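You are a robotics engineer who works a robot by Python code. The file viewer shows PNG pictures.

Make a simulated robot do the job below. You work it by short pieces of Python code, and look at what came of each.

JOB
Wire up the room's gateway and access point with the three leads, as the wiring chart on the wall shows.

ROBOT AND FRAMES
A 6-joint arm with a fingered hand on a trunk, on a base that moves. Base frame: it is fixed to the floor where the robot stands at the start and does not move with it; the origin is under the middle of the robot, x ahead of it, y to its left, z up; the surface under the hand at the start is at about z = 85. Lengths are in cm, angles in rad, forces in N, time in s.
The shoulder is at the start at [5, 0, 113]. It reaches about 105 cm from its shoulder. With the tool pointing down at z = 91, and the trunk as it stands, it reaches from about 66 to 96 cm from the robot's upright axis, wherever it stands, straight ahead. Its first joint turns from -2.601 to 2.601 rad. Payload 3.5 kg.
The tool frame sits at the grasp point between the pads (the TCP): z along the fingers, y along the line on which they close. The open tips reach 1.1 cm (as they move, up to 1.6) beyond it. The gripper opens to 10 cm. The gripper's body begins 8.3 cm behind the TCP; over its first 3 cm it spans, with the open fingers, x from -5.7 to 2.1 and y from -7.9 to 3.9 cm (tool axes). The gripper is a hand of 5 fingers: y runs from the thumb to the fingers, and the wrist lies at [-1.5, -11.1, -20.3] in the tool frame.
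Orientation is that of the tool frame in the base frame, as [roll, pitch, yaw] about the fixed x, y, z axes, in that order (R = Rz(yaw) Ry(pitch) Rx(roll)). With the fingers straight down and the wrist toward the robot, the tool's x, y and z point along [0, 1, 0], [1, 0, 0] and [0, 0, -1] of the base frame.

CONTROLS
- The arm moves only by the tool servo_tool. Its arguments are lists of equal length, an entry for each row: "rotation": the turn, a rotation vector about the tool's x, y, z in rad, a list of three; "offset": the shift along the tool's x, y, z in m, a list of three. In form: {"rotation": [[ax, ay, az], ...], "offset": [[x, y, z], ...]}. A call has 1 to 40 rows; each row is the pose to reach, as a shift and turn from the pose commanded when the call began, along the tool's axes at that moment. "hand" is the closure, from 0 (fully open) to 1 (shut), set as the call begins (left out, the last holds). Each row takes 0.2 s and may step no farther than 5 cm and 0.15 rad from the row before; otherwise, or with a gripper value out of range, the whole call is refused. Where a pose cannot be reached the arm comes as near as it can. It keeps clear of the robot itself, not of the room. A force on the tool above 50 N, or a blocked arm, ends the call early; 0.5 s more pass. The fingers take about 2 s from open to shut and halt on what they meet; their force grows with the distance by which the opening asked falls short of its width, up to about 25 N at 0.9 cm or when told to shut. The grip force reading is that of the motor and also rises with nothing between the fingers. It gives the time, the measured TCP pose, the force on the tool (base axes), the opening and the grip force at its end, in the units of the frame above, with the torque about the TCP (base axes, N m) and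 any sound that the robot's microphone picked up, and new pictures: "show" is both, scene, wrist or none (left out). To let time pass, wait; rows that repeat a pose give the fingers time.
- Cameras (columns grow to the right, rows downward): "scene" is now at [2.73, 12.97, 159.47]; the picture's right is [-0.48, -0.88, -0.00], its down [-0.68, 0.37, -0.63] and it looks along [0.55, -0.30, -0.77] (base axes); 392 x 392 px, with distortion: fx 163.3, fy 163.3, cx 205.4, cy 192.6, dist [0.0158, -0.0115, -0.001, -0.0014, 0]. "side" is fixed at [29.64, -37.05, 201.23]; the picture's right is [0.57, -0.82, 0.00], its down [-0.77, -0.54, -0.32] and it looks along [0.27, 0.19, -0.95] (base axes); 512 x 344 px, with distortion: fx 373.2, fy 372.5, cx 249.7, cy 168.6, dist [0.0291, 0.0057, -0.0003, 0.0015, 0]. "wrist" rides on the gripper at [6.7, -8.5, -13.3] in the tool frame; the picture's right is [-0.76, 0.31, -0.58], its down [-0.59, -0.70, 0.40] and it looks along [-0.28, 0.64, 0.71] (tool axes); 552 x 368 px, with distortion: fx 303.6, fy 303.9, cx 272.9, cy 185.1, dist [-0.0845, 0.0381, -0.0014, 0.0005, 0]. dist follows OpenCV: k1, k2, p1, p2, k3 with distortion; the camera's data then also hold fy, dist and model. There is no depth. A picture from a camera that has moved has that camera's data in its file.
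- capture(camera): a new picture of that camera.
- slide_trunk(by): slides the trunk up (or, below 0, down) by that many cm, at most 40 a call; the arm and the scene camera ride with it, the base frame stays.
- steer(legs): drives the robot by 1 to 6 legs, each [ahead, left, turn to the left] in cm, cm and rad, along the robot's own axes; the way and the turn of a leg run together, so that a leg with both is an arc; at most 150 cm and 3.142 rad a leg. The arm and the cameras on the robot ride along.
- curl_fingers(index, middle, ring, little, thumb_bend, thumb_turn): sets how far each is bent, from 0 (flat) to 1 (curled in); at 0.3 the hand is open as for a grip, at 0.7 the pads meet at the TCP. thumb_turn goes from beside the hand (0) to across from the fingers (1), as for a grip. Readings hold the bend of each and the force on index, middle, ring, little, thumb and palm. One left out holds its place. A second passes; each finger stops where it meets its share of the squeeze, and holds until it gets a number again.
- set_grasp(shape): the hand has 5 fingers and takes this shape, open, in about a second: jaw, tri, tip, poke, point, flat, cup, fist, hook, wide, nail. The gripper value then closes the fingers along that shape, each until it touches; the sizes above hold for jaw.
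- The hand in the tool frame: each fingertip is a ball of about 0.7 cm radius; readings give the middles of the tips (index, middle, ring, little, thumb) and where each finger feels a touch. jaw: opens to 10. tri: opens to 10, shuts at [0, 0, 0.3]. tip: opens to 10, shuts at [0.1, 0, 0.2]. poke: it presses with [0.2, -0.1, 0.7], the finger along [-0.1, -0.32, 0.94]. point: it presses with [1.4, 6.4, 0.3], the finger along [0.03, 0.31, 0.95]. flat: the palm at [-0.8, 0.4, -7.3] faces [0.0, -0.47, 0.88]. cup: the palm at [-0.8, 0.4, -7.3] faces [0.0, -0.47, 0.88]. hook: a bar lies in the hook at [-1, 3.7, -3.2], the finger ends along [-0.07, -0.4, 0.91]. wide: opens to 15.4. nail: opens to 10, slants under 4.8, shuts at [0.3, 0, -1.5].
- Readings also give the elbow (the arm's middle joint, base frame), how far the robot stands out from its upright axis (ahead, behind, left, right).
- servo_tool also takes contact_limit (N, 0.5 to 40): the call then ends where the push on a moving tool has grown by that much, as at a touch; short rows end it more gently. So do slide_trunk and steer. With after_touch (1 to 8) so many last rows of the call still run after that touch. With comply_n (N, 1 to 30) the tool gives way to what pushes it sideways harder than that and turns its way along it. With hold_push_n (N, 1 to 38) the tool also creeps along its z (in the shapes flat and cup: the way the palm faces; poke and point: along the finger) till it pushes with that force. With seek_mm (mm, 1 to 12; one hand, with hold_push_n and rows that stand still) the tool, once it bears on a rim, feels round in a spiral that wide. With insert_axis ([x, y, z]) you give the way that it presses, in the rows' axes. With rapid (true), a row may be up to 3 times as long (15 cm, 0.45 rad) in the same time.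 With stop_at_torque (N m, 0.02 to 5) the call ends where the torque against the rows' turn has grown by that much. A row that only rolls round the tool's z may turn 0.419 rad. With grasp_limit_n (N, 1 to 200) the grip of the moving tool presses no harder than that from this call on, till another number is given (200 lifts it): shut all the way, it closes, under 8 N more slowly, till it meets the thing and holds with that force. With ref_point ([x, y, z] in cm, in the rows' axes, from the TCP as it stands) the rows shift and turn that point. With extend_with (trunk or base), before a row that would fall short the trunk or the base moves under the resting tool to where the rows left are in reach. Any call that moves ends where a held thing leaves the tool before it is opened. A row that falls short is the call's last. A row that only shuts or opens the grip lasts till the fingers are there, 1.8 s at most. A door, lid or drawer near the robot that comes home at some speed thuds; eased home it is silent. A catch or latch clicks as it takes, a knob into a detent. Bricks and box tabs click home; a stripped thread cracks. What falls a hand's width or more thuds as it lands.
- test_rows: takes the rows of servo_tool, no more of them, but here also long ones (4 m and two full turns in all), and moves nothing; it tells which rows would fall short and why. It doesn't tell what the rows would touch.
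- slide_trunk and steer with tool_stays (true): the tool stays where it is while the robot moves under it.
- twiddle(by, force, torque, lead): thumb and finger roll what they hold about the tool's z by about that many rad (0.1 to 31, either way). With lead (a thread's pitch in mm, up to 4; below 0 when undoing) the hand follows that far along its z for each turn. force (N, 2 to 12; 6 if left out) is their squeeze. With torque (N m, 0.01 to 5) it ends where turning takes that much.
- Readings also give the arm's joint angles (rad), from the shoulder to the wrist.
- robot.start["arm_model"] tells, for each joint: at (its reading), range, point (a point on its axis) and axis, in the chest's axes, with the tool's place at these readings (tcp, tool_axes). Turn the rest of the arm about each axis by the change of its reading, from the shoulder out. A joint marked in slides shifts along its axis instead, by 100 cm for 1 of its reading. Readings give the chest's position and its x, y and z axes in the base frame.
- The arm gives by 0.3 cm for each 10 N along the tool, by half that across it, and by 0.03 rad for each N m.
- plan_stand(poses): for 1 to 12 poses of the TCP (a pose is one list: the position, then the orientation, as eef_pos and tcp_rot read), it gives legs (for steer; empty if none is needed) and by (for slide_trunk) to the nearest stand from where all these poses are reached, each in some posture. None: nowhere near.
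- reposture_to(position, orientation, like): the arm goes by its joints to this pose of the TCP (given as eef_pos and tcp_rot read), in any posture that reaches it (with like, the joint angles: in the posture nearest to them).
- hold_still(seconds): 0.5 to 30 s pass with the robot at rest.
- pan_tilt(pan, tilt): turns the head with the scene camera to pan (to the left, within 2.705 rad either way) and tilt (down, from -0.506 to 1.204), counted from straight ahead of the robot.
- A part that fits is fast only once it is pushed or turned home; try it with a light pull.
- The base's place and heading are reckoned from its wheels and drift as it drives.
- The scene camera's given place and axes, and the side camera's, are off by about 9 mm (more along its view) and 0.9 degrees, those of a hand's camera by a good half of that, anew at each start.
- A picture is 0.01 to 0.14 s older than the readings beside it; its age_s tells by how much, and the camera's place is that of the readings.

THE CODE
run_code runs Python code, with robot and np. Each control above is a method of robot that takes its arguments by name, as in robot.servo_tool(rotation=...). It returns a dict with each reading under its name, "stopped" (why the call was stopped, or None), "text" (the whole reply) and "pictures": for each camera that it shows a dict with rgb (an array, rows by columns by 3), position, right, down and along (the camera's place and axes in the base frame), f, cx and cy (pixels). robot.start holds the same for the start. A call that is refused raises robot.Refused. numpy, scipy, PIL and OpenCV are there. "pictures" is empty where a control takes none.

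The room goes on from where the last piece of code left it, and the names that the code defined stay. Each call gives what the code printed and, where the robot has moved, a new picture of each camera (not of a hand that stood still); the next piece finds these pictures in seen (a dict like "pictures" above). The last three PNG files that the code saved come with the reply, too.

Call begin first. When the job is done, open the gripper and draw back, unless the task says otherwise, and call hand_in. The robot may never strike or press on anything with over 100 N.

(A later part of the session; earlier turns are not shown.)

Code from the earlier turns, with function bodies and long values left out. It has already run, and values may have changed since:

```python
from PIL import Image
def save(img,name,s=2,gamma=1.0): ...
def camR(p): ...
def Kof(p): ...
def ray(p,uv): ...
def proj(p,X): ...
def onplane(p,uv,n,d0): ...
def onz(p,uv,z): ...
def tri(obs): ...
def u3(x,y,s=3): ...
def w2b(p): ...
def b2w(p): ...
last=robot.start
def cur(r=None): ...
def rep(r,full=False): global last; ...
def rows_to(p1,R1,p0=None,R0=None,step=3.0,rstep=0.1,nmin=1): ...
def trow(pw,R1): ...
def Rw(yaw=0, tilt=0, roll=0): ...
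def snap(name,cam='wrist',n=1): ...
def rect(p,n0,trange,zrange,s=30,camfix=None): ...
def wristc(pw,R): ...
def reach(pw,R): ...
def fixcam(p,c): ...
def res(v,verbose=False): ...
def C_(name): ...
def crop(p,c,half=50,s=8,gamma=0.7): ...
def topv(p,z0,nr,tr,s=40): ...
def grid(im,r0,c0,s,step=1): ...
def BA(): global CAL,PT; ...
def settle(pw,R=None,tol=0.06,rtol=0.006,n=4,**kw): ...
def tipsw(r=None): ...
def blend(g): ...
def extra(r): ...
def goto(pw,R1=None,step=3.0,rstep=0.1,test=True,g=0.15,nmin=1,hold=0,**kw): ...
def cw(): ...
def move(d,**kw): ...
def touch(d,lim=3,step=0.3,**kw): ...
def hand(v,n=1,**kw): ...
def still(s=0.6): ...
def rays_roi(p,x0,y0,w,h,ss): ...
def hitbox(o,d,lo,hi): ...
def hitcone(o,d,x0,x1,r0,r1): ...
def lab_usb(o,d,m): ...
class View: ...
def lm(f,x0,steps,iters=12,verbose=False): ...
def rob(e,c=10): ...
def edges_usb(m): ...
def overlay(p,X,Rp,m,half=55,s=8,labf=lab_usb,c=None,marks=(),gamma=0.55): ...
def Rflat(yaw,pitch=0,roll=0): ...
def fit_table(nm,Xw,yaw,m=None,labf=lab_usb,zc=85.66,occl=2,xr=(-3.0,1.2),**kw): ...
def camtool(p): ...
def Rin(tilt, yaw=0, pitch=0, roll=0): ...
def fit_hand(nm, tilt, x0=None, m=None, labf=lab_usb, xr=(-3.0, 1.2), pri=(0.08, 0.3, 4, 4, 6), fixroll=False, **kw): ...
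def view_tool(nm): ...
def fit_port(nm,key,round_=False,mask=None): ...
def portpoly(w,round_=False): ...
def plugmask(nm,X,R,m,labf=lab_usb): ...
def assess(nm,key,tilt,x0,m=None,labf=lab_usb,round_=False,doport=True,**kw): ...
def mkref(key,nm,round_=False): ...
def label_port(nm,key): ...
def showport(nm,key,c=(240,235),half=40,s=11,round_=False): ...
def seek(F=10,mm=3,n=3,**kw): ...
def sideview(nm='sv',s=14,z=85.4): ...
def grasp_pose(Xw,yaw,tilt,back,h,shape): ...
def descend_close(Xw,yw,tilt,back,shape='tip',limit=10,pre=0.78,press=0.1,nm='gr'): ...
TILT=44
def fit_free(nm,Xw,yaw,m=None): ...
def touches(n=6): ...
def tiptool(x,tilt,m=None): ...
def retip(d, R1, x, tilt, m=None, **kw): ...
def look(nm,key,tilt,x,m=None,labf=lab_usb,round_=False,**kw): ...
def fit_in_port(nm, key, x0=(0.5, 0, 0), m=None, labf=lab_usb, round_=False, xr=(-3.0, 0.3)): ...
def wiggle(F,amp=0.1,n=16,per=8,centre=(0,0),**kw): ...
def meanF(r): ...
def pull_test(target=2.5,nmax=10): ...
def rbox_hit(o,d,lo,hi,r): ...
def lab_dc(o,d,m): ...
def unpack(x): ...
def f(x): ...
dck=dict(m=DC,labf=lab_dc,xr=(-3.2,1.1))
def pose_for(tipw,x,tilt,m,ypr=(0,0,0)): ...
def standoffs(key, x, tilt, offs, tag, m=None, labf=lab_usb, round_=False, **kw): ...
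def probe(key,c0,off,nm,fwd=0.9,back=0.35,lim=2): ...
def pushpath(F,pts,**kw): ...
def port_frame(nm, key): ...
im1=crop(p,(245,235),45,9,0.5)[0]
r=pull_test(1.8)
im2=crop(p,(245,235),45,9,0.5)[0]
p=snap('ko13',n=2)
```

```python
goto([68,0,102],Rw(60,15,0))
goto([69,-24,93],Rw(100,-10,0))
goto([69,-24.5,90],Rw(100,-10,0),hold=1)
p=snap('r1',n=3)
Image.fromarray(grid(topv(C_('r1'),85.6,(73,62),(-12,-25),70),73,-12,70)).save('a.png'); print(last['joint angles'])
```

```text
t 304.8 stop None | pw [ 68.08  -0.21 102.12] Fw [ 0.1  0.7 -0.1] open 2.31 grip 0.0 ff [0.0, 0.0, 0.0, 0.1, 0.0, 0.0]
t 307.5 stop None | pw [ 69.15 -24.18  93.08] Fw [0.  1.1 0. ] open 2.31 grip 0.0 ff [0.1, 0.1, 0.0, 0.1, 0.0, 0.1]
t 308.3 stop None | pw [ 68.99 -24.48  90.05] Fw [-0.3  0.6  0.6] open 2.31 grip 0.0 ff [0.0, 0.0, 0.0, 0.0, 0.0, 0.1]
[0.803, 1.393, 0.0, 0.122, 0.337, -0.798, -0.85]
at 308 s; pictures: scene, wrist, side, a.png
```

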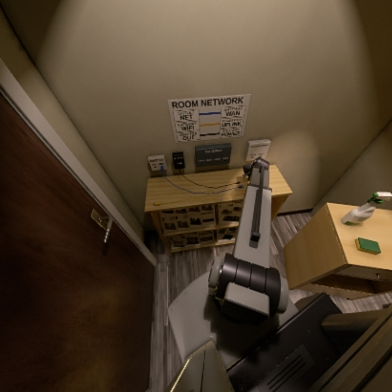

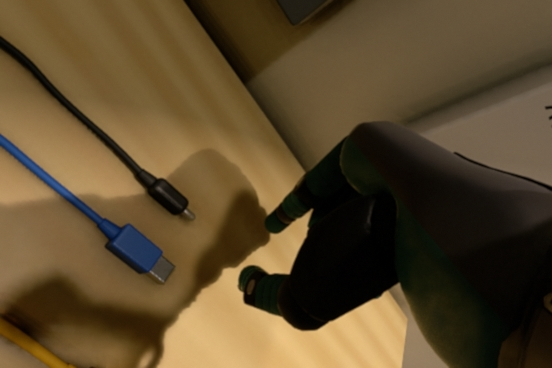

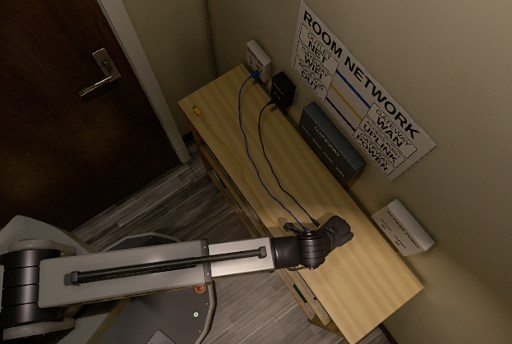

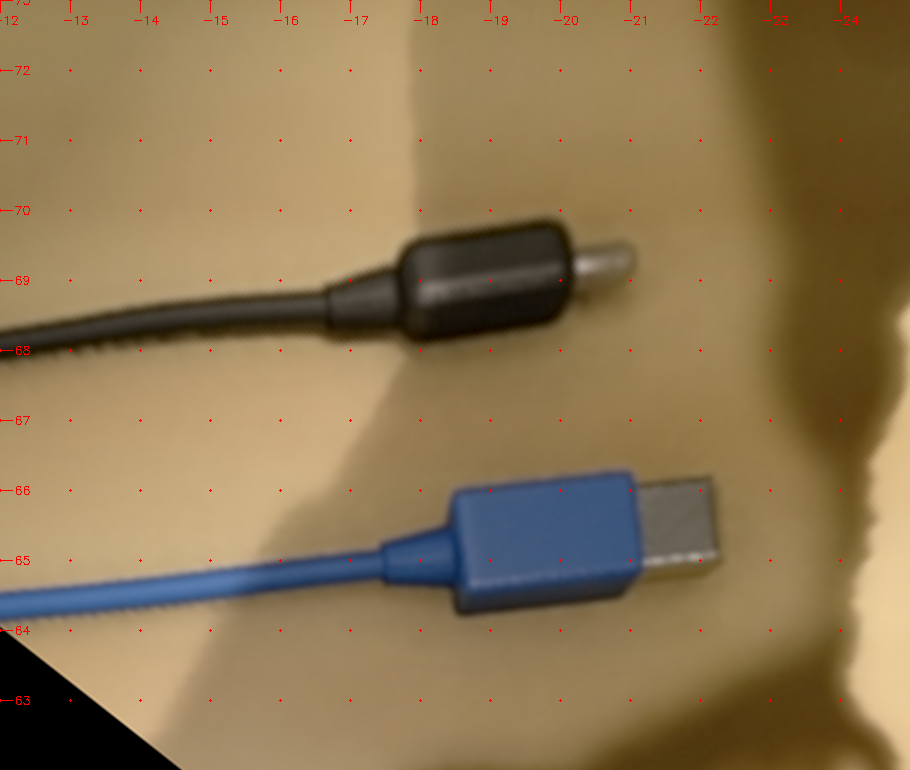

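```python
Xk,yk,im0=fit_table('r1',[69.2,-20.15],-82,zc=85.6,**dck)
Xb,yb,im1=fit_table('r1',[65.35,-21.0],-84)
Image.fromarray(np.hstack([im0,im1])).save('a.png')
def rev_grasp(Xw,yaw,tilt,back,pre,limit,nm,press=0.1):
    # the hand faces the other way: pinch point 'back' behind the body's front face
    y=np.radians(yaw); Pw=np.array([Xw[0]-back*np.cos(y),Xw[1]-back*np.sin(y),0])
    pw,R=grasp_pose(Pw,yaw+180,tilt,0,3.5,'tip'); goto(pw,R,step=1.5,hand=pre,hold=2)
    return descend_close(Pw,yaw+180,tilt,0,limit=limit,pre=pre,press=press,nm=nm)
im=rev_grasp(Xk,yk,-20,1.4,0.8,12,'r2'); Image.fromarray(im).save('b.png')
move([0,0,1.5],step=0.4,hold=1)
p=snap('r3',n=2); Image.fromarray(crop(p,(265,240),55,7,0.55)[0]).save('c.png')
```

```text
r1 plug [ 69.176 -20.143  85.6  ] yaw -81.2 rms 7.34
r1 plug [ 65.322 -20.964  85.66 ] yaw -83.7 rms 4.02
t 309.9 stop None | pw [ 69.14 -18.67  88.91] Fw [-0.1  0.3 -0.4] open 1.86 grip 0.0 ff [0.1, 0.0, 0.0, 0.1, 0.1, 0.0]
   >> ['mean force: [0.03, 0.32, 0.0]']
t 310.7 stop None | pw [ 69.03 -18.83  87.57] Fw [ 0.1 -0.8  0.3] open 1.86 grip 0.0 ff [0.0, 0.0, 0.0, 0.0, 0.1, 0.1]
t 311.2 stop None | pw [ 69.02 -18.81  87.57] Fw [-1.7 -0.2 -0.4] open 1.86 grip 0.0 ff [0.0, 0.0, 0.0, 0.1, 0.1, 0.1]
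   >> ['mean force: [-0.05, -0.11, -0.41]']
t 314.6 stop stopped in row 15: the force on the tool changed by as much as was asked; the commanded pose now lies on the row's line, as far along as the tool got | pw [ 69.01 -18.75  86.25] Fw [ 0.7 -0.7  0. ] open 1.97 grip 0.0 ff [0.1, 0.1, 0.1, 0.1, 0.4, 0.0]
   >> ['touch: [-, -, -, -, [0.38, -2.01, 1.24]]']
t 315.3 stop None | pw [ 68.88 -18.68  86.1 ] Fw [0.1 0.6 1.1] open 2.03 grip 0.0 ff [0.1, 0.1, 0.0, 0.1, 1.6, 0.0]
   >> ['mean force: [0.17, -0.3, 0.92]', 'touch: [-, -, -, -, [0.29, -2.02, 1.21]]']
[[ 70.623 -18.556  85.673]
 [ 67.046 -19.051  85.833]]
t 318.6 stop None | pw [ 68.88 -18.65  86.12] Fw [-0.4 -0.4  2.8] open 0.84 grip 6.6 ff [4.6, 0.0, 0.1, 0.0, 6.3, 0.0]
   >> ['mean force: [-0.44, 0.06, 2.18]', 'touch: [[0.1, 1.13, 0.31], -, -, -, [0.1, -0.31, 0.55]]']
[[0.1, 1.56, 0.29], [-0.77, -1.39, -4.33], [-2.37, -2.03, -5.47], [-3.21, -1.7, -6.21], [0.07, -0.75, 0.3]] [[ 70.421 -18.403  85.824]
 [ 68.146 -18.804  85.809]]
t 320.1 stop None | pw [ 68.81 -18.7   87.74] Fw [ 0.4 -0.1 -0.2] open 0.85 grip 5.1 ff [4.6, 0.0, 0.0, 0.0, 4.6, 0.1]
   >> ['touch: [[0.11, 1.05, 0.3], -, -, -, [-0.07, -0.1, 0.29]]']
at 320 s; pictures: scene, wrist, side, a.png, b.png, c.png
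```

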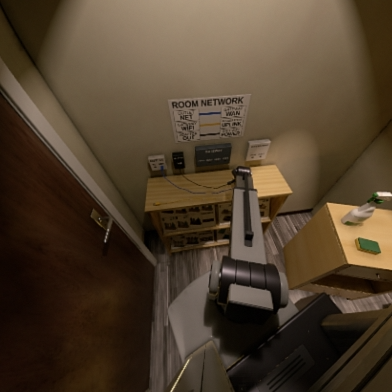

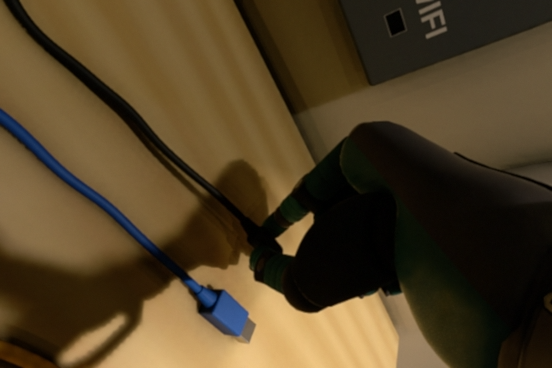

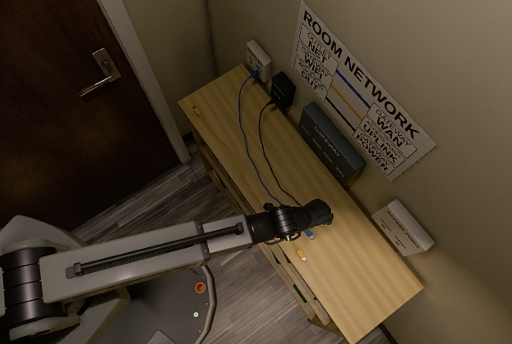

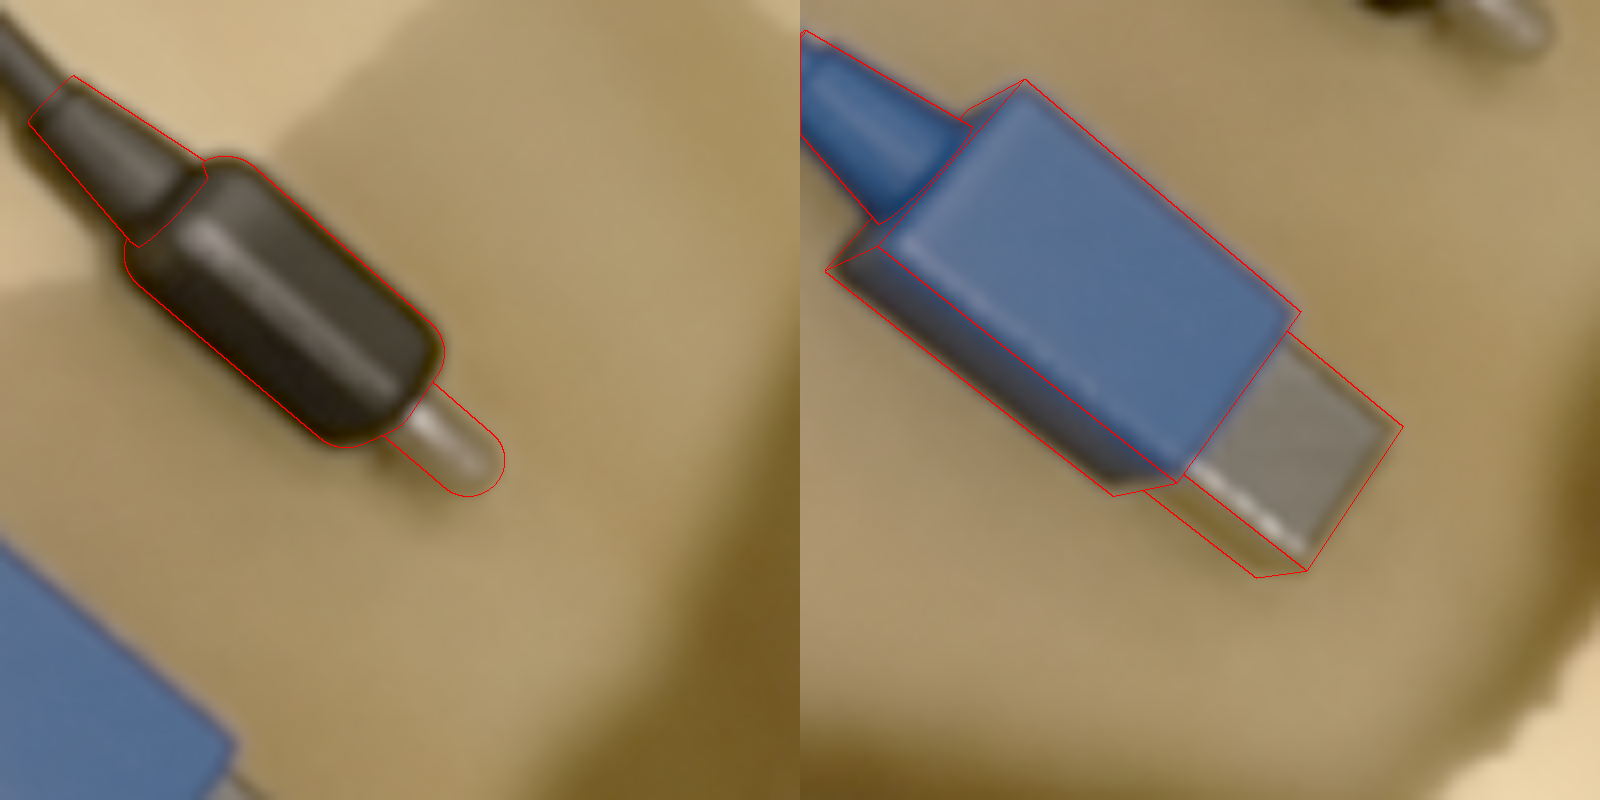

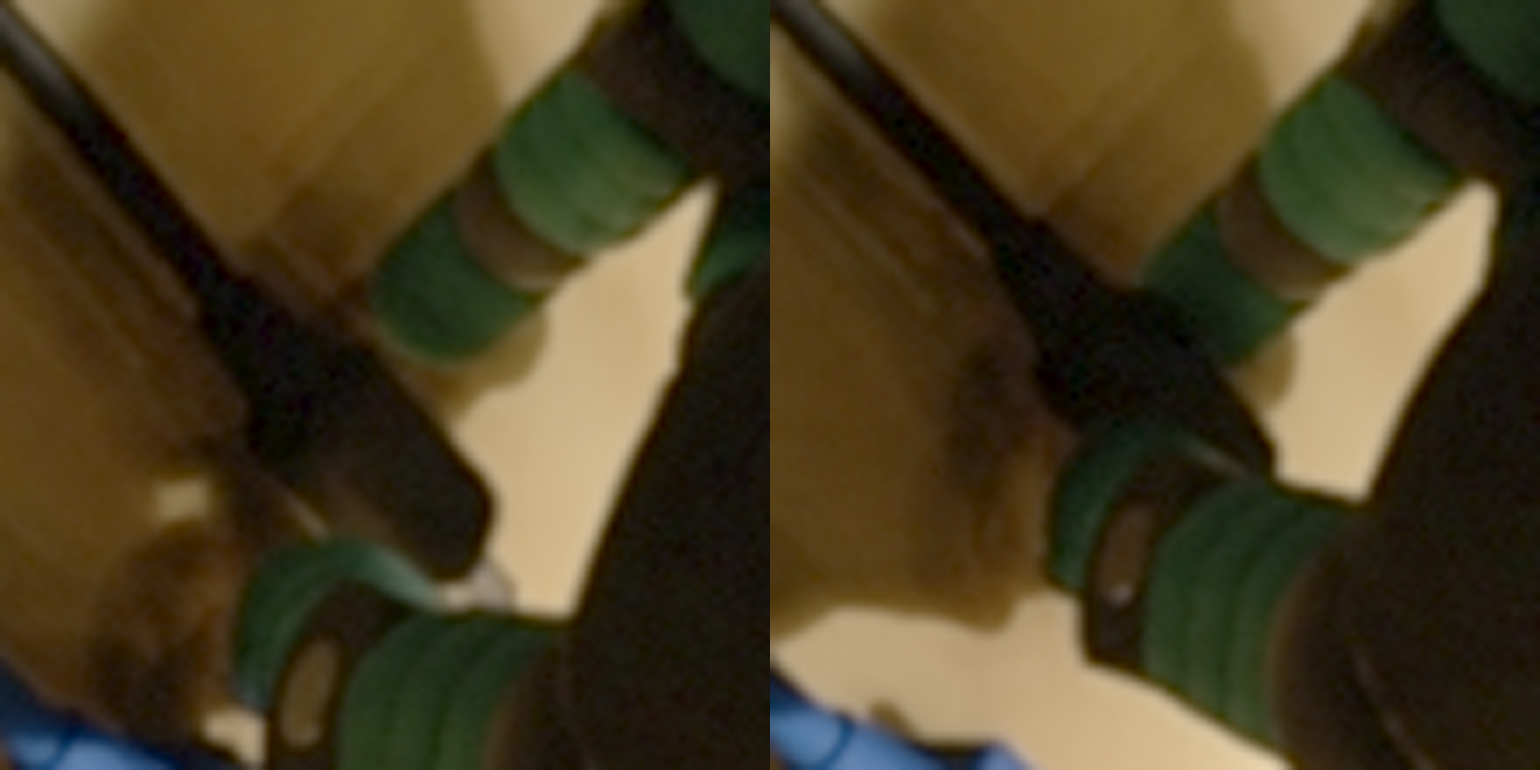

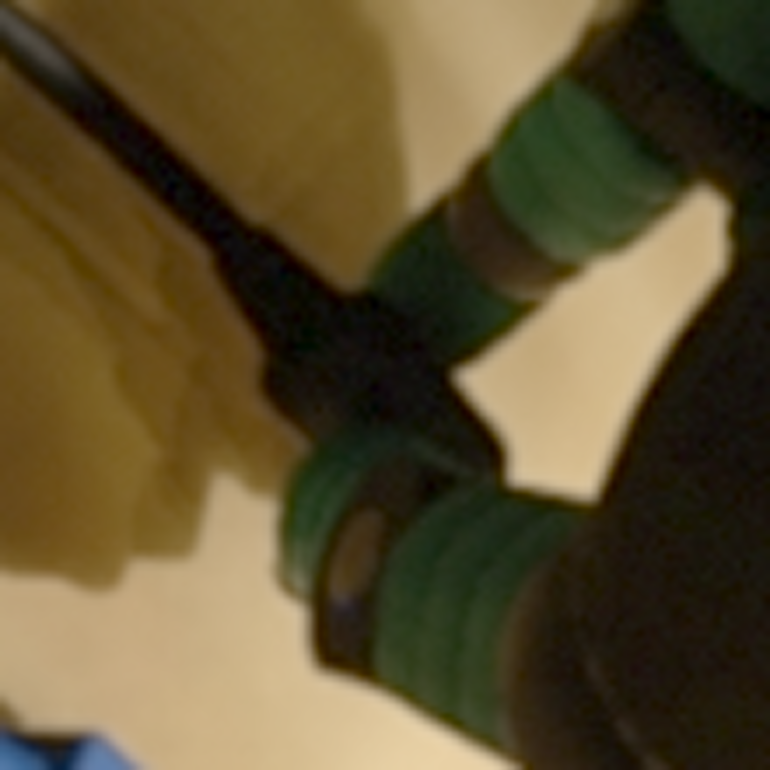

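```python
goto([72,-12,90],Rw(140,-20,0),step=0.7,rstep=0.04)
goto([74.5,-1,90],Rw(172,-20,0),step=0.7,rstep=0.04)
Image.fromarray(sideview()).save('a.png')
goto([75.3,8.5,89],Rw(186,-20,0),step=0.7,rstep=0.04,hold=2); print(last['joint angles'])
Image.fromarray(sideview()).save('b.png')
p=snap('r4',n=2); save(p['rgb'],'c.png',2,0.6)
```

```text
t 324.2 stop None | pw [ 71.95 -11.92  90.05] Fw [-0.2 -0.4 -0.8] open 0.81 grip 5.9 ff [4.3, 0.0, 0.0, 0.0, 4.3, 0.0]
   >> ['touch: [[0.12, 1.06, 0.37], -, -, -, [-0.03, -0.13, 0.32]]']
t 328.4 stop None | pw [74.45 -0.96 90.07] Fw [ 0.6 -0.5 -0.5] open 0.76 grip 5.3 ff [4.4, 0.0, 0.1, 0.0, 4.3, 0.0]
   >> ['touch: [[0.05, 1.04, 0.36], -, -, -, [-0.07, -0.24, 0.35]]']
t 331.9 stop None | pw [75.28  8.42 89.11] Fw [-0.2 -0.4  0. ] open 0.76 grip 4.9 ff [4.3, 0.0, 0.1, 0.0, 4.3, 0.0]
   >> ['mean force: [0.31, 0.03, 0.28]', 'touch: [[0.05, 1.04, 0.26], -, -, -, [-0.04, -0.16, 0.33]]']
[0.421, 1.388, 0.0, 0.195, 0.735, -1.269, -2.051]
at 332 s; pictures: scene, wrist, side, a.png, b.png, c.png
```

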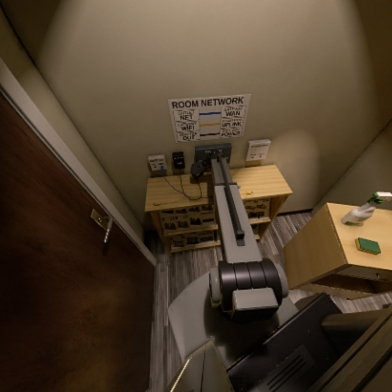

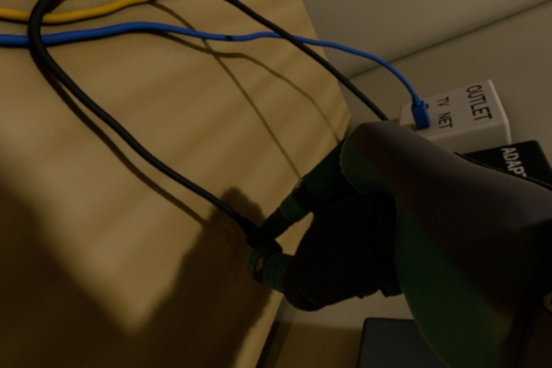

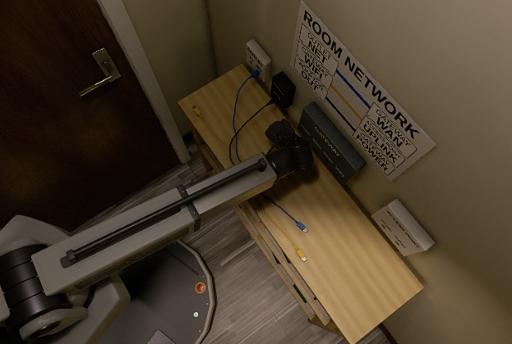

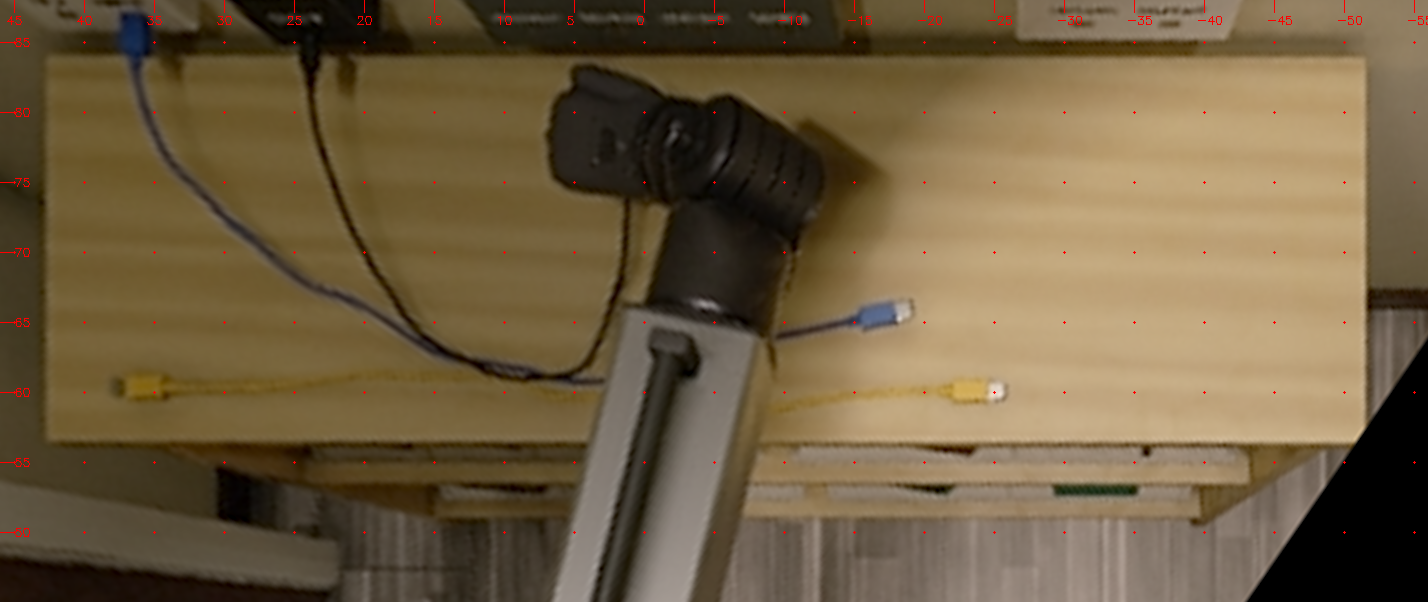

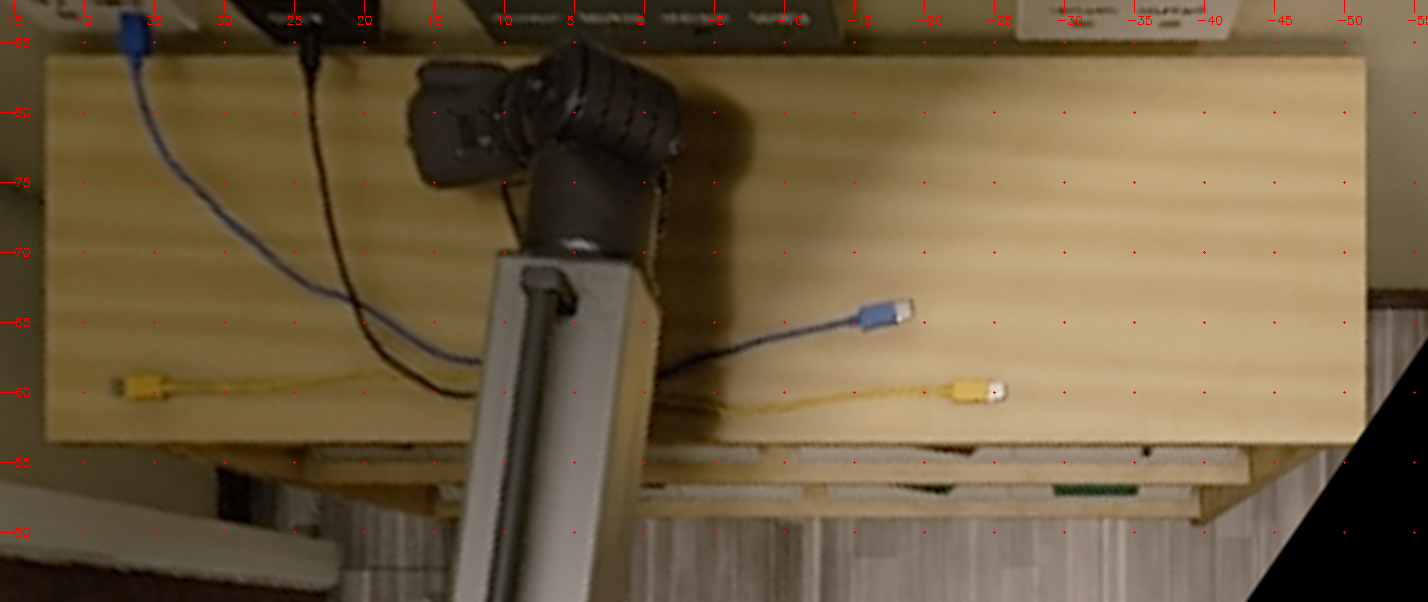

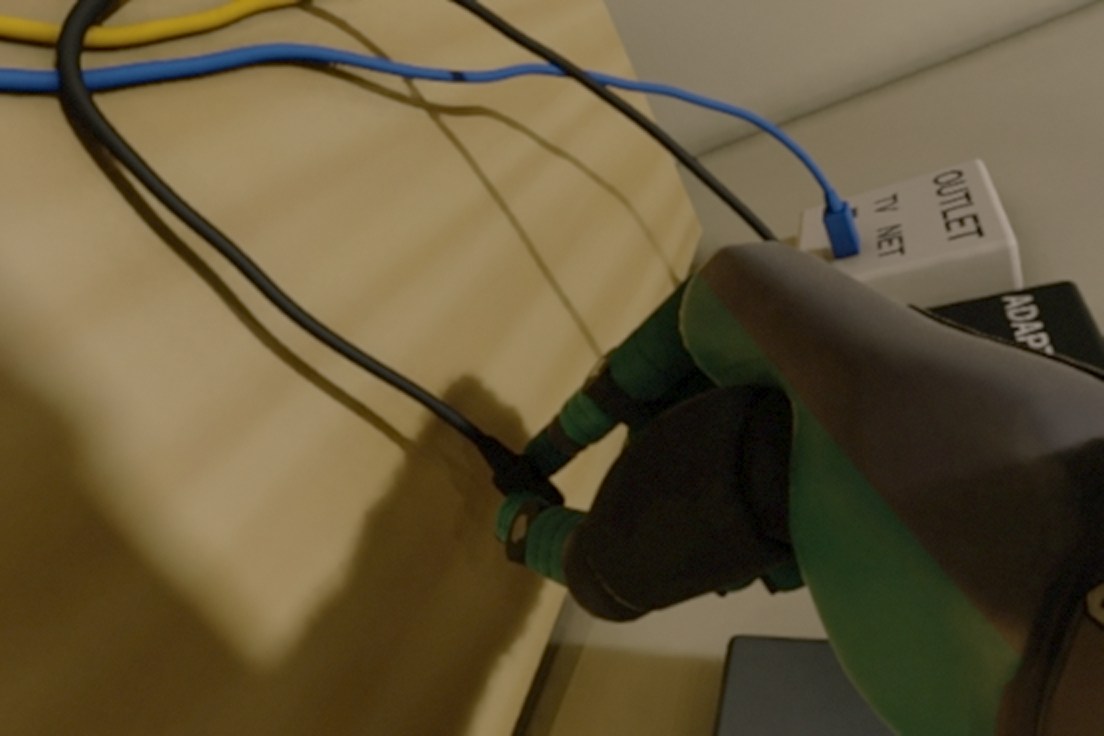

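```python
goto([76.0,8.5,87.4],Rw(184,-20,0),step=0.5,rstep=0.04)
r=touch([0,0,-1.6],2,0.1)
hand(0.78,3)
p=snap('r5',n=2); im1=crop(p,(265,240),55,7,0.5)[0]
move([0,0,4],step=0.7)
p=snap('r6',n=2); im2=crop(p,(265,260),55,7,0.5)[0]
goto([69,2,96],Rw(150,-15,0))
goto([67,-21,92],Rw(105,-10,0))
goto([66.5,-22,90],Rw(105,-10,0),hold=1)
p=snap('r7',n=2)
Image.fromarray(np.hstack([im1,im2])).save('a.png')
Image.fromarray(sideview()).save('b.png')
Image.fromarray(grid(topv(C_('r7'),85.9,(71,60),(-10,-23),70),71,-10,70)).save('c.png')
```

```text
t 333.0 stop None | pw [75.89  8.47 87.4 ] Fw [ 0.7  0.4 -0.3] open 0.76 grip 5.0 ff [4.2, 0.0, 0.1, 0.0, 4.4, 0.0]
   >> ['touch: [[0.04, 0.98, 0.3], -, -, -, [-0.05, -0.19, 0.32]]']
t 336.1 stop stopped in row 13: the force on the tool changed by as much as was asked; the commanded pose now lies on the row's line, as far along as the tool got | pw [75.94  8.57 86.29] Fw [-0.7  0.1 -0.2] open 0.75 grip 5.8 ff [4.3, 0.0, 0.0, 0.0, 4.2, 0.0]
   >> ['touch: [[0.1, 1.04, 0.28], -, -, -, [0.0, -0.27, 0.34]]']
t 337.9 stop None | pw [75.95  8.57 86.3 ] Fw [ 0.2 -1.   0.1] open 2.2 grip 0.0 ff [0.0, 0.1, 0.0, 0.1, 0.0, 0.1]
   >> ['mean force: [-0.05, 0.01, -0.28]']
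t 339.6 stop None | pw [76.    8.46 90.36] Fw [ 0.2 -0.6  0.1] open 2.2 grip 0.0 ff [0.1, 0.1, 0.0, 0.1, 0.1, 0.0]
t 341.2 stop None | pw [68.87  1.74 95.96] Fw [-0.7 -0.1 -0.1] open 2.2 grip 0.0 ff [0.0, 0.0, 0.0, 0.1, 0.1, 0.0]
t 343.7 stop None | pw [ 67.05 -21.17  91.92] Fw [-0.8  0.5 -0.8] open 2.2 grip 0.1 ff [0.0, 0.1, 0.1, 0.0, 0.0, 0.0]
t 344.3 stop None | pw [ 66.58 -22.06  89.89] Fw [-0.3 -0.2 -0.5] open 2.2 grip 0.1 ff [0.0, 0.1, 0.0, 0.0, 0.0, 0.0]
at 344 s; pictures: scene, wrist, side, a.png, b.png, c.png
```

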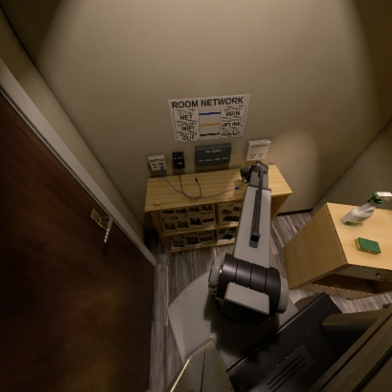

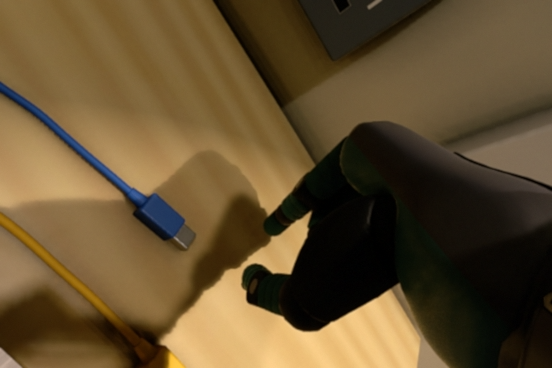

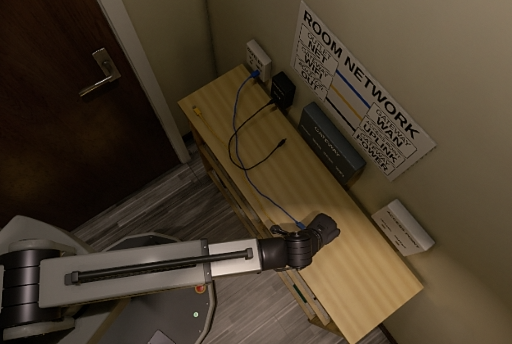

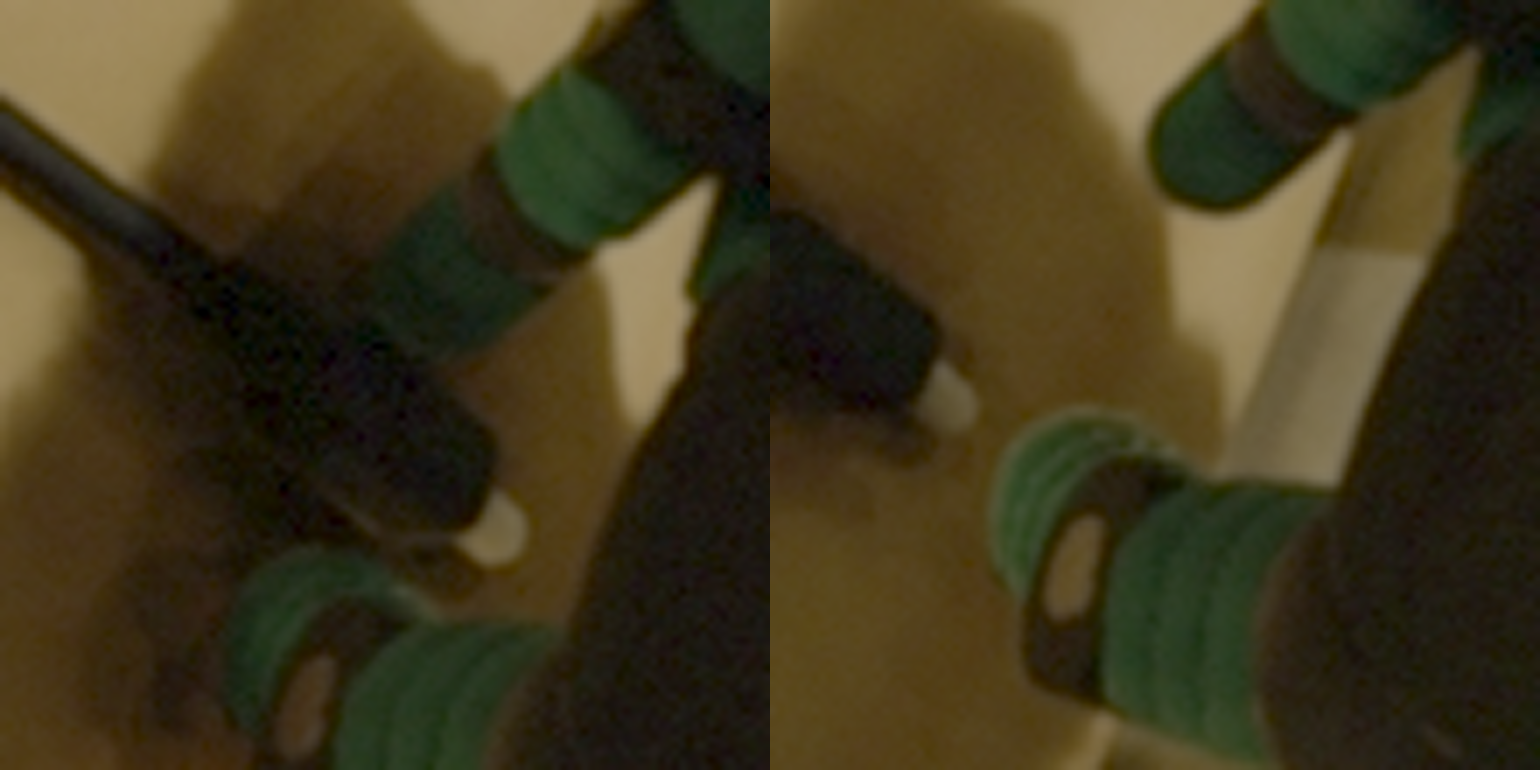

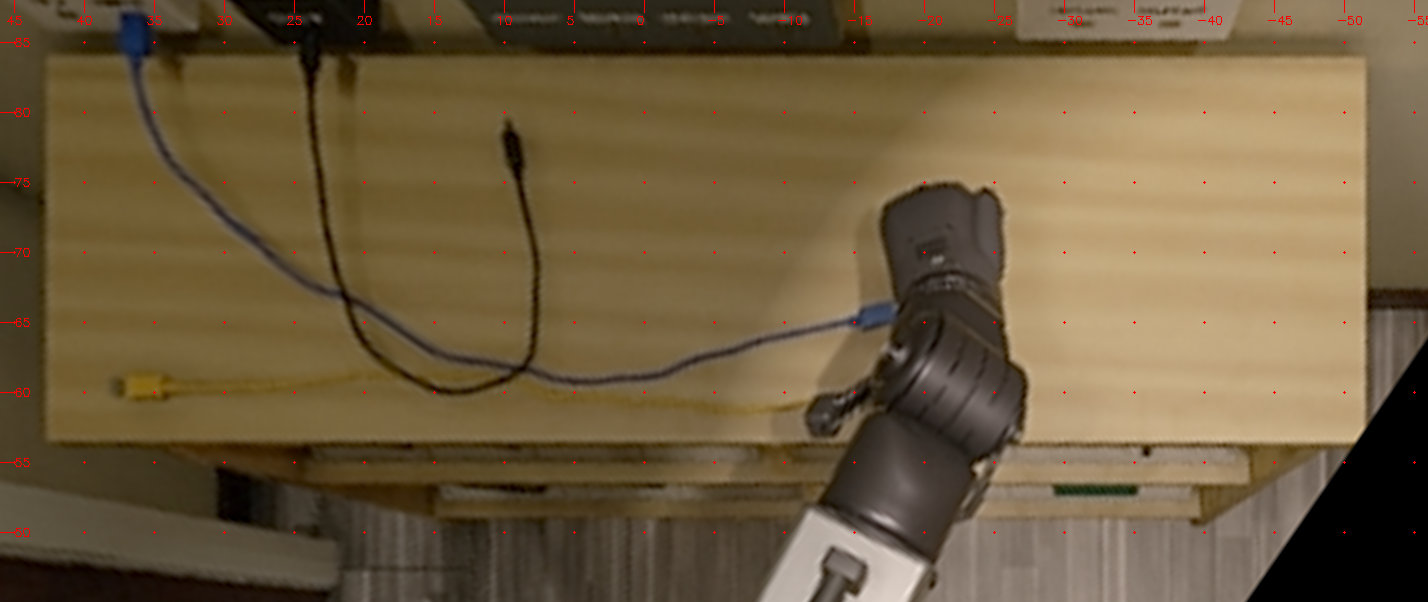

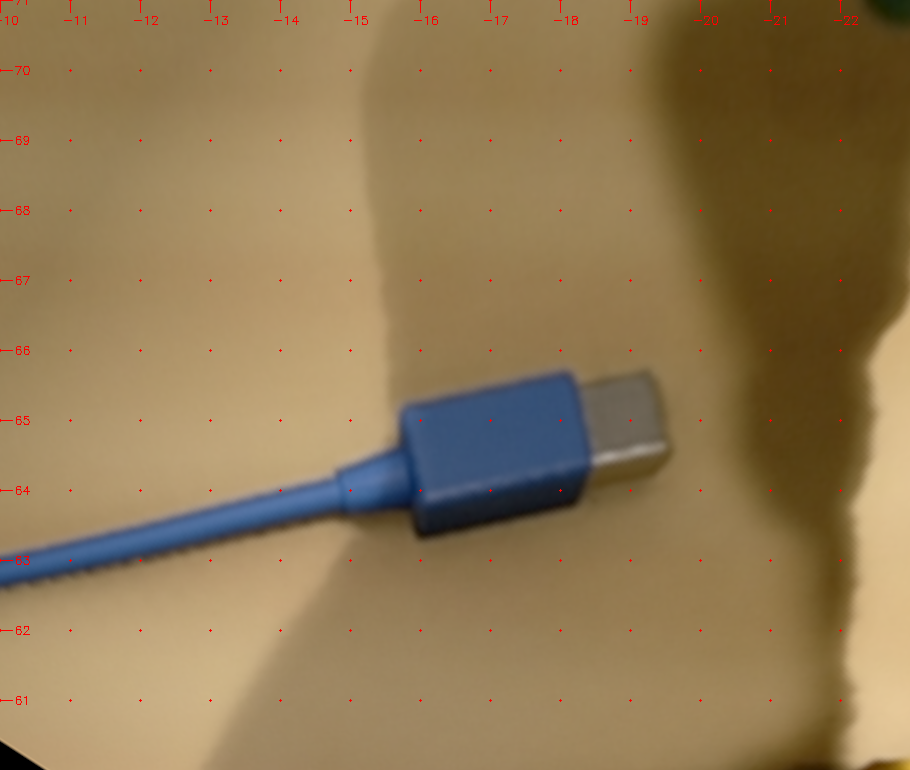

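```python
Xb,yb,im1=fit_table('r7',[64.9,-18.25],-79)
im=rev_grasp(Xb,yb,-20,1.3,0.76,12,'r8'); Image.fromarray(im).save('a.png')
move([0,0,1.5],step=0.4,hold=1)
assert last['finger forces'][0]>1.5
goto([69,-14,88.5],Rw(135,-20,0),step=0.7,rstep=0.04)
goto([74.5,-7.5,88],Rw(176,-20,0),step=0.7,rstep=0.04)
goto([74.5,-7.5,87.3],Rw(176,-20,0),step=0.7,rstep=0.04)
r=touch([0,0,-1.5],2,0.1)
hand(0.74,3)
move([0,0,4],step=0.7)
goto([70,-8,95],Rw(120,0,0))
Image.fromarray(sideview()).save('b.png')
```

```text
r7 plug [ 64.842 -18.277  85.66 ] yaw -78.2 rms 4.43
t 345.7 stop None | pw [ 64.77 -16.85  88.71] Fw [-1.3 -0.3  0.8] open 2.31 grip 0.0 ff [0.1, 0.0, 0.1, 0.0, 0.0, 0.1]
   >> ['mean force: [0.09, -0.16, -0.36]']
t 346.4 stop None | pw [ 64.62 -16.85  87.38] Fw [0.  0.5 0.7] open 2.31 grip 0.0 ff [0.1, 0.0, 0.0, 0.0, 0.0, 0.1]
t 346.9 stop None | pw [ 64.64 -16.9   87.33] Fw [ 0.1 -0.1  0.1] open 2.31 grip 0.2 ff [0.0, 0.0, 0.1, 0.0, 0.0, 0.1]
   >> ['mean force: [-0.13, 0.35, -0.04]']
t 350.1 stop stopped in row 13: the force on the tool changed by as much as was asked; the commanded pose now lies on the row's line, as far along as the tool got | pw [ 64.57 -17.01  86.37] Fw [-0.1 -0.   0.6] open 2.33 grip 0.1 ff [0.1, 0.0, 0.0, 0.0, 0.0, 0.0]
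t 350.8 stop None | pw [ 64.53 -16.87  86.32] Fw [0.1 0.1 1.4] open 2.32 grip 0.1 ff [0.0, 0.0, 0.1, 0.0, 1.4, 0.1]
   >> ['mean force: [-0.41, -0.3, 1.43]', 'touch: [-, -, -, -, [0.32, -2.2, 1.17]]']
[[ 66.475 -16.587  85.902]
 [ 62.583 -17.374  86.085]]
t 354.0 stop None | pw [ 64.53 -16.87  86.35] Fw [-0.3  0.8  2.6] open 0.99 grip 12.1 ff [10.2, 0.0, 0.0, 0.0, 11.8, 0.1]
   >> ['mean force: [-0.67, -0.08, 2.12]', 'touch: [[0.11, 1.15, 0.28], -, -, -, [0.02, -0.38, 0.37]]']
[[0.18, 1.61, 0.32], [-0.89, -1.4, -3.81], [-2.33, -2.03, -5.32], [-3.16, -1.77, -6.18], [0.05, -0.89, 0.27]] [[ 66.093 -16.472  85.99 ]
 [ 63.668 -17.093  86.078]]
t 355.4 stop None | pw [ 64.58 -16.73  87.63] Fw [-0.2  0.2  0.7] open 1.05 grip 5.5 ff [5.6, 0.0, 0.0, 0.1, 5.7, 0.1]
   >> ['touch: [[0.11, 1.17, 0.32], -, -, -, [0.03, -0.21, 0.2]]']
t 359.1 stop None | pw [ 69.04 -14.02  88.44] Fw [ 0.7 -0.1  0.1] open 1.05 grip 5.1 ff [5.5, 0.1, 0.1, 0.0, 5.6, 0.1]
   >> ['touch: [[0.14, 1.21, 0.24], -, -, -, [0.01, -0.36, 0.36]]']
t 363.5 stop None | pw [74.67 -7.49 87.86] Fw [0.1 1.2 0.4] open 1.04 grip 5.4 ff [5.4, 0.0, 0.1, 0.0, 5.4, 0.1]
   >> ['touch: [[0.17, 1.22, 0.32], -, -, -, [0.01, -0.35, 0.26]]']
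t 364.1 stop None | pw [74.43 -7.45 87.12] Fw [-0.7  0.5  0.3] open 1.04 grip 5.5 ff [5.4, 0.1, 0.1, 0.1, 5.4, 0.0]
   >> ['touch: [[0.12, 1.17, 0.34], -, -, -, [-0.08, -0.31, 0.29]]']
t 367.0 stop stopped in row 12: the force on the tool changed by as much as was asked; the commanded pose now lies on the row's line, as far along as the tool got | pw [74.59 -7.51 86.26] Fw [-0.1 -0.1 -0.7] open 1.13 grip 7.5 ff [6.0, 0.0, 0.0, 0.0, 6.2, 0.0]
   >> ['touch: [[0.01, 1.2, 0.25], -, -, -, [0.05, -0.29, 0.29]]']
t 368.8 stop None | pw [74.59 -7.51 86.27] Fw [ 0.7 -0.6  0. ] open 3.03 grip 0.1 ff [0.0, 0.1, 0.1, 0.0, 0.1, 0.0]
   >> ['mean force: [0.16, -0.02, 0.08]']
t 370.4 stop None | pw [74.66 -7.53 90.51] Fw [-0.   0.4  0.3] open 3.03 grip 0.0 ff [0.0, 0.1, 0.0, 0.0, 0.0, 0.0]
t 373.0 stop None | pw [70.04 -8.01 95.03] Fw [ 0.3 -1.2 -0.6] open 3.03 grip 0.0 ff [0.0, 0.0, 0.0, 0.0, 0.1, 0.0]
at 373 s; pictures: scene, wrist, side, a.png, b.png
```

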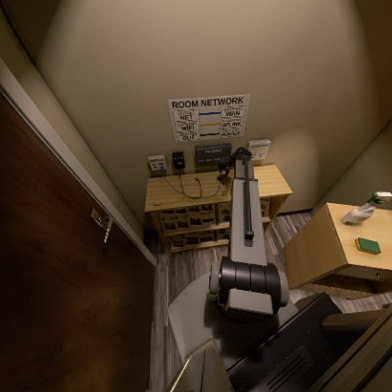

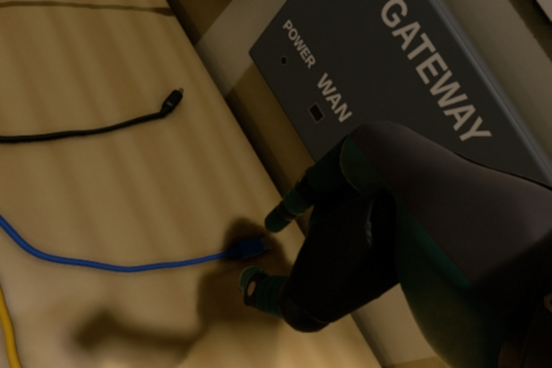

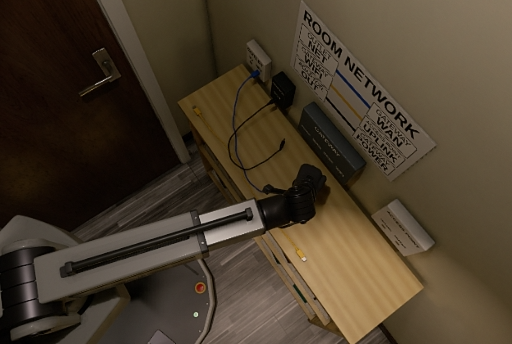

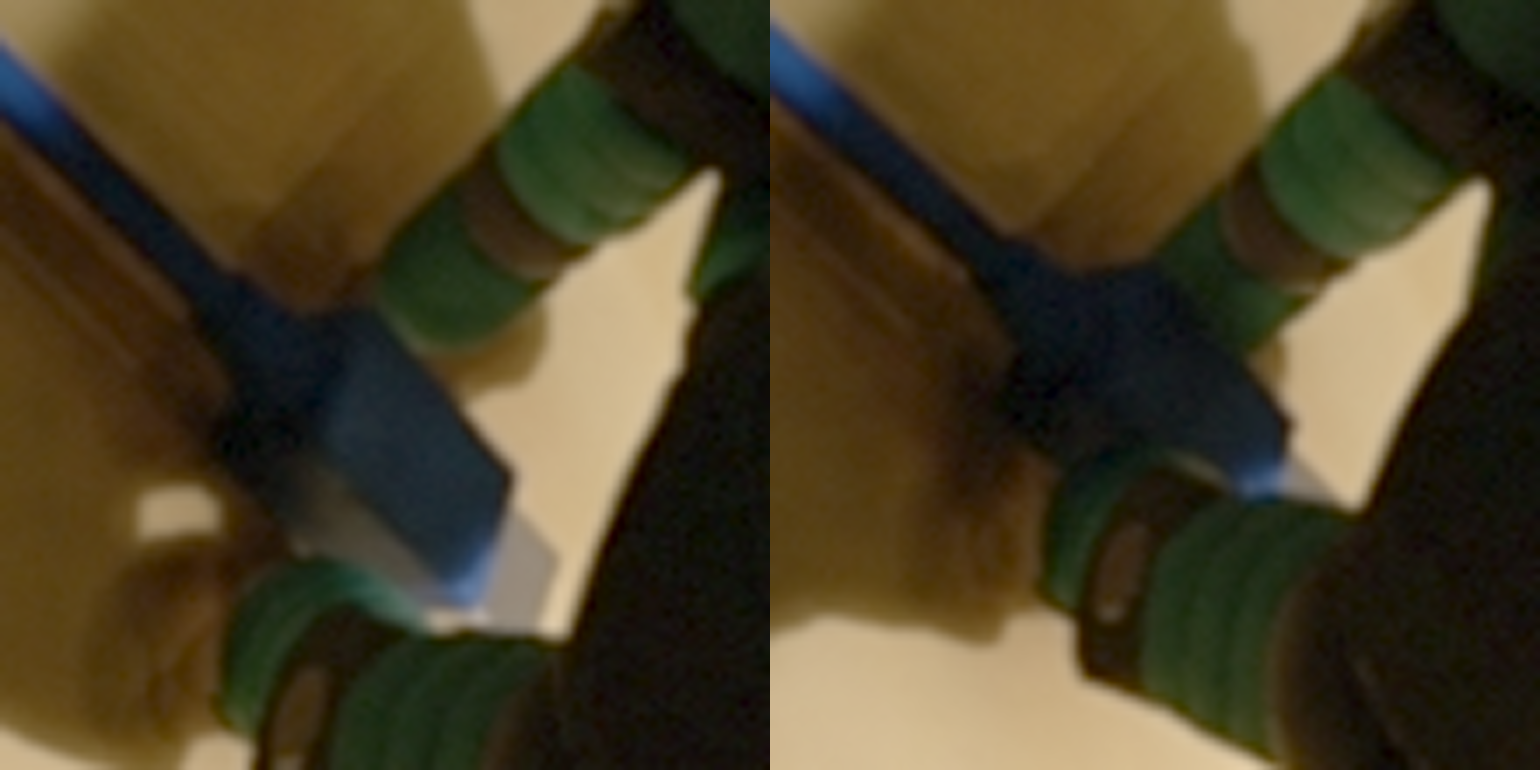

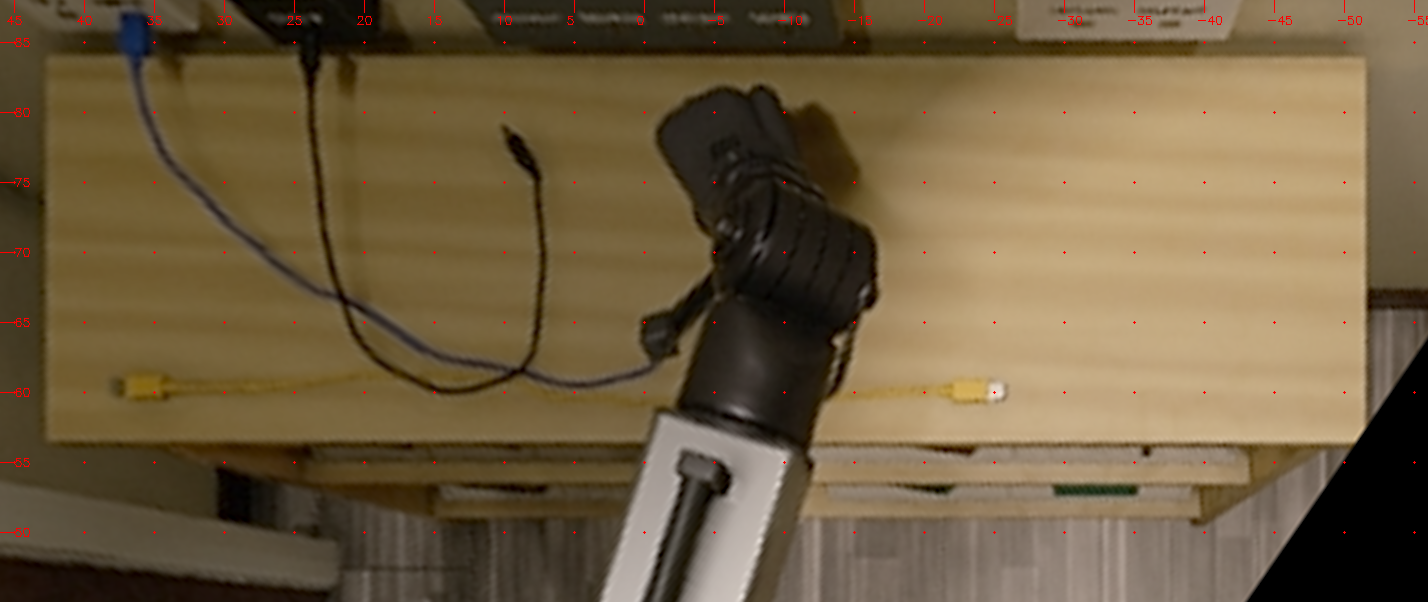

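```python
c=b2w(onz(seen['wrist'],(262,243),85.7)); print(c)
goto([70,-7,95],Rw(50,25,0))
goto([70.5,-7.5,89.5],Rw(-8,TILT,0),step=1.5,hold=1); print(last['joint angles'])
p=snap('w1',n=2)
Image.fromarray(grid(topv(C_('w1'),85.9,(80,69),(-2,-13),70),80,-2,70)).save('a.png')
```

```text
[76.513 -8.39  85.7  ]
t 376.1 stop None | pw [70.01 -7.09 95.13] Fw [-0.2  0.2  0.7] open 3.03 grip 0.0 ff [0.0, 0.0, 0.0, 0.1, 0.1, 0.1]
t 379.4 stop None | pw [70.41 -7.45 89.49] Fw [0.1 0.4 0. ] open 3.03 grip 0.1 ff [0.1, 0.0, 0.0, 0.1, 0.1, 0.0]
[0.274, 1.239, 0.0, 0.075, -1.044, -0.956, 2.573]
at 379 s; pictures: scene, wrist, side, a.png
```

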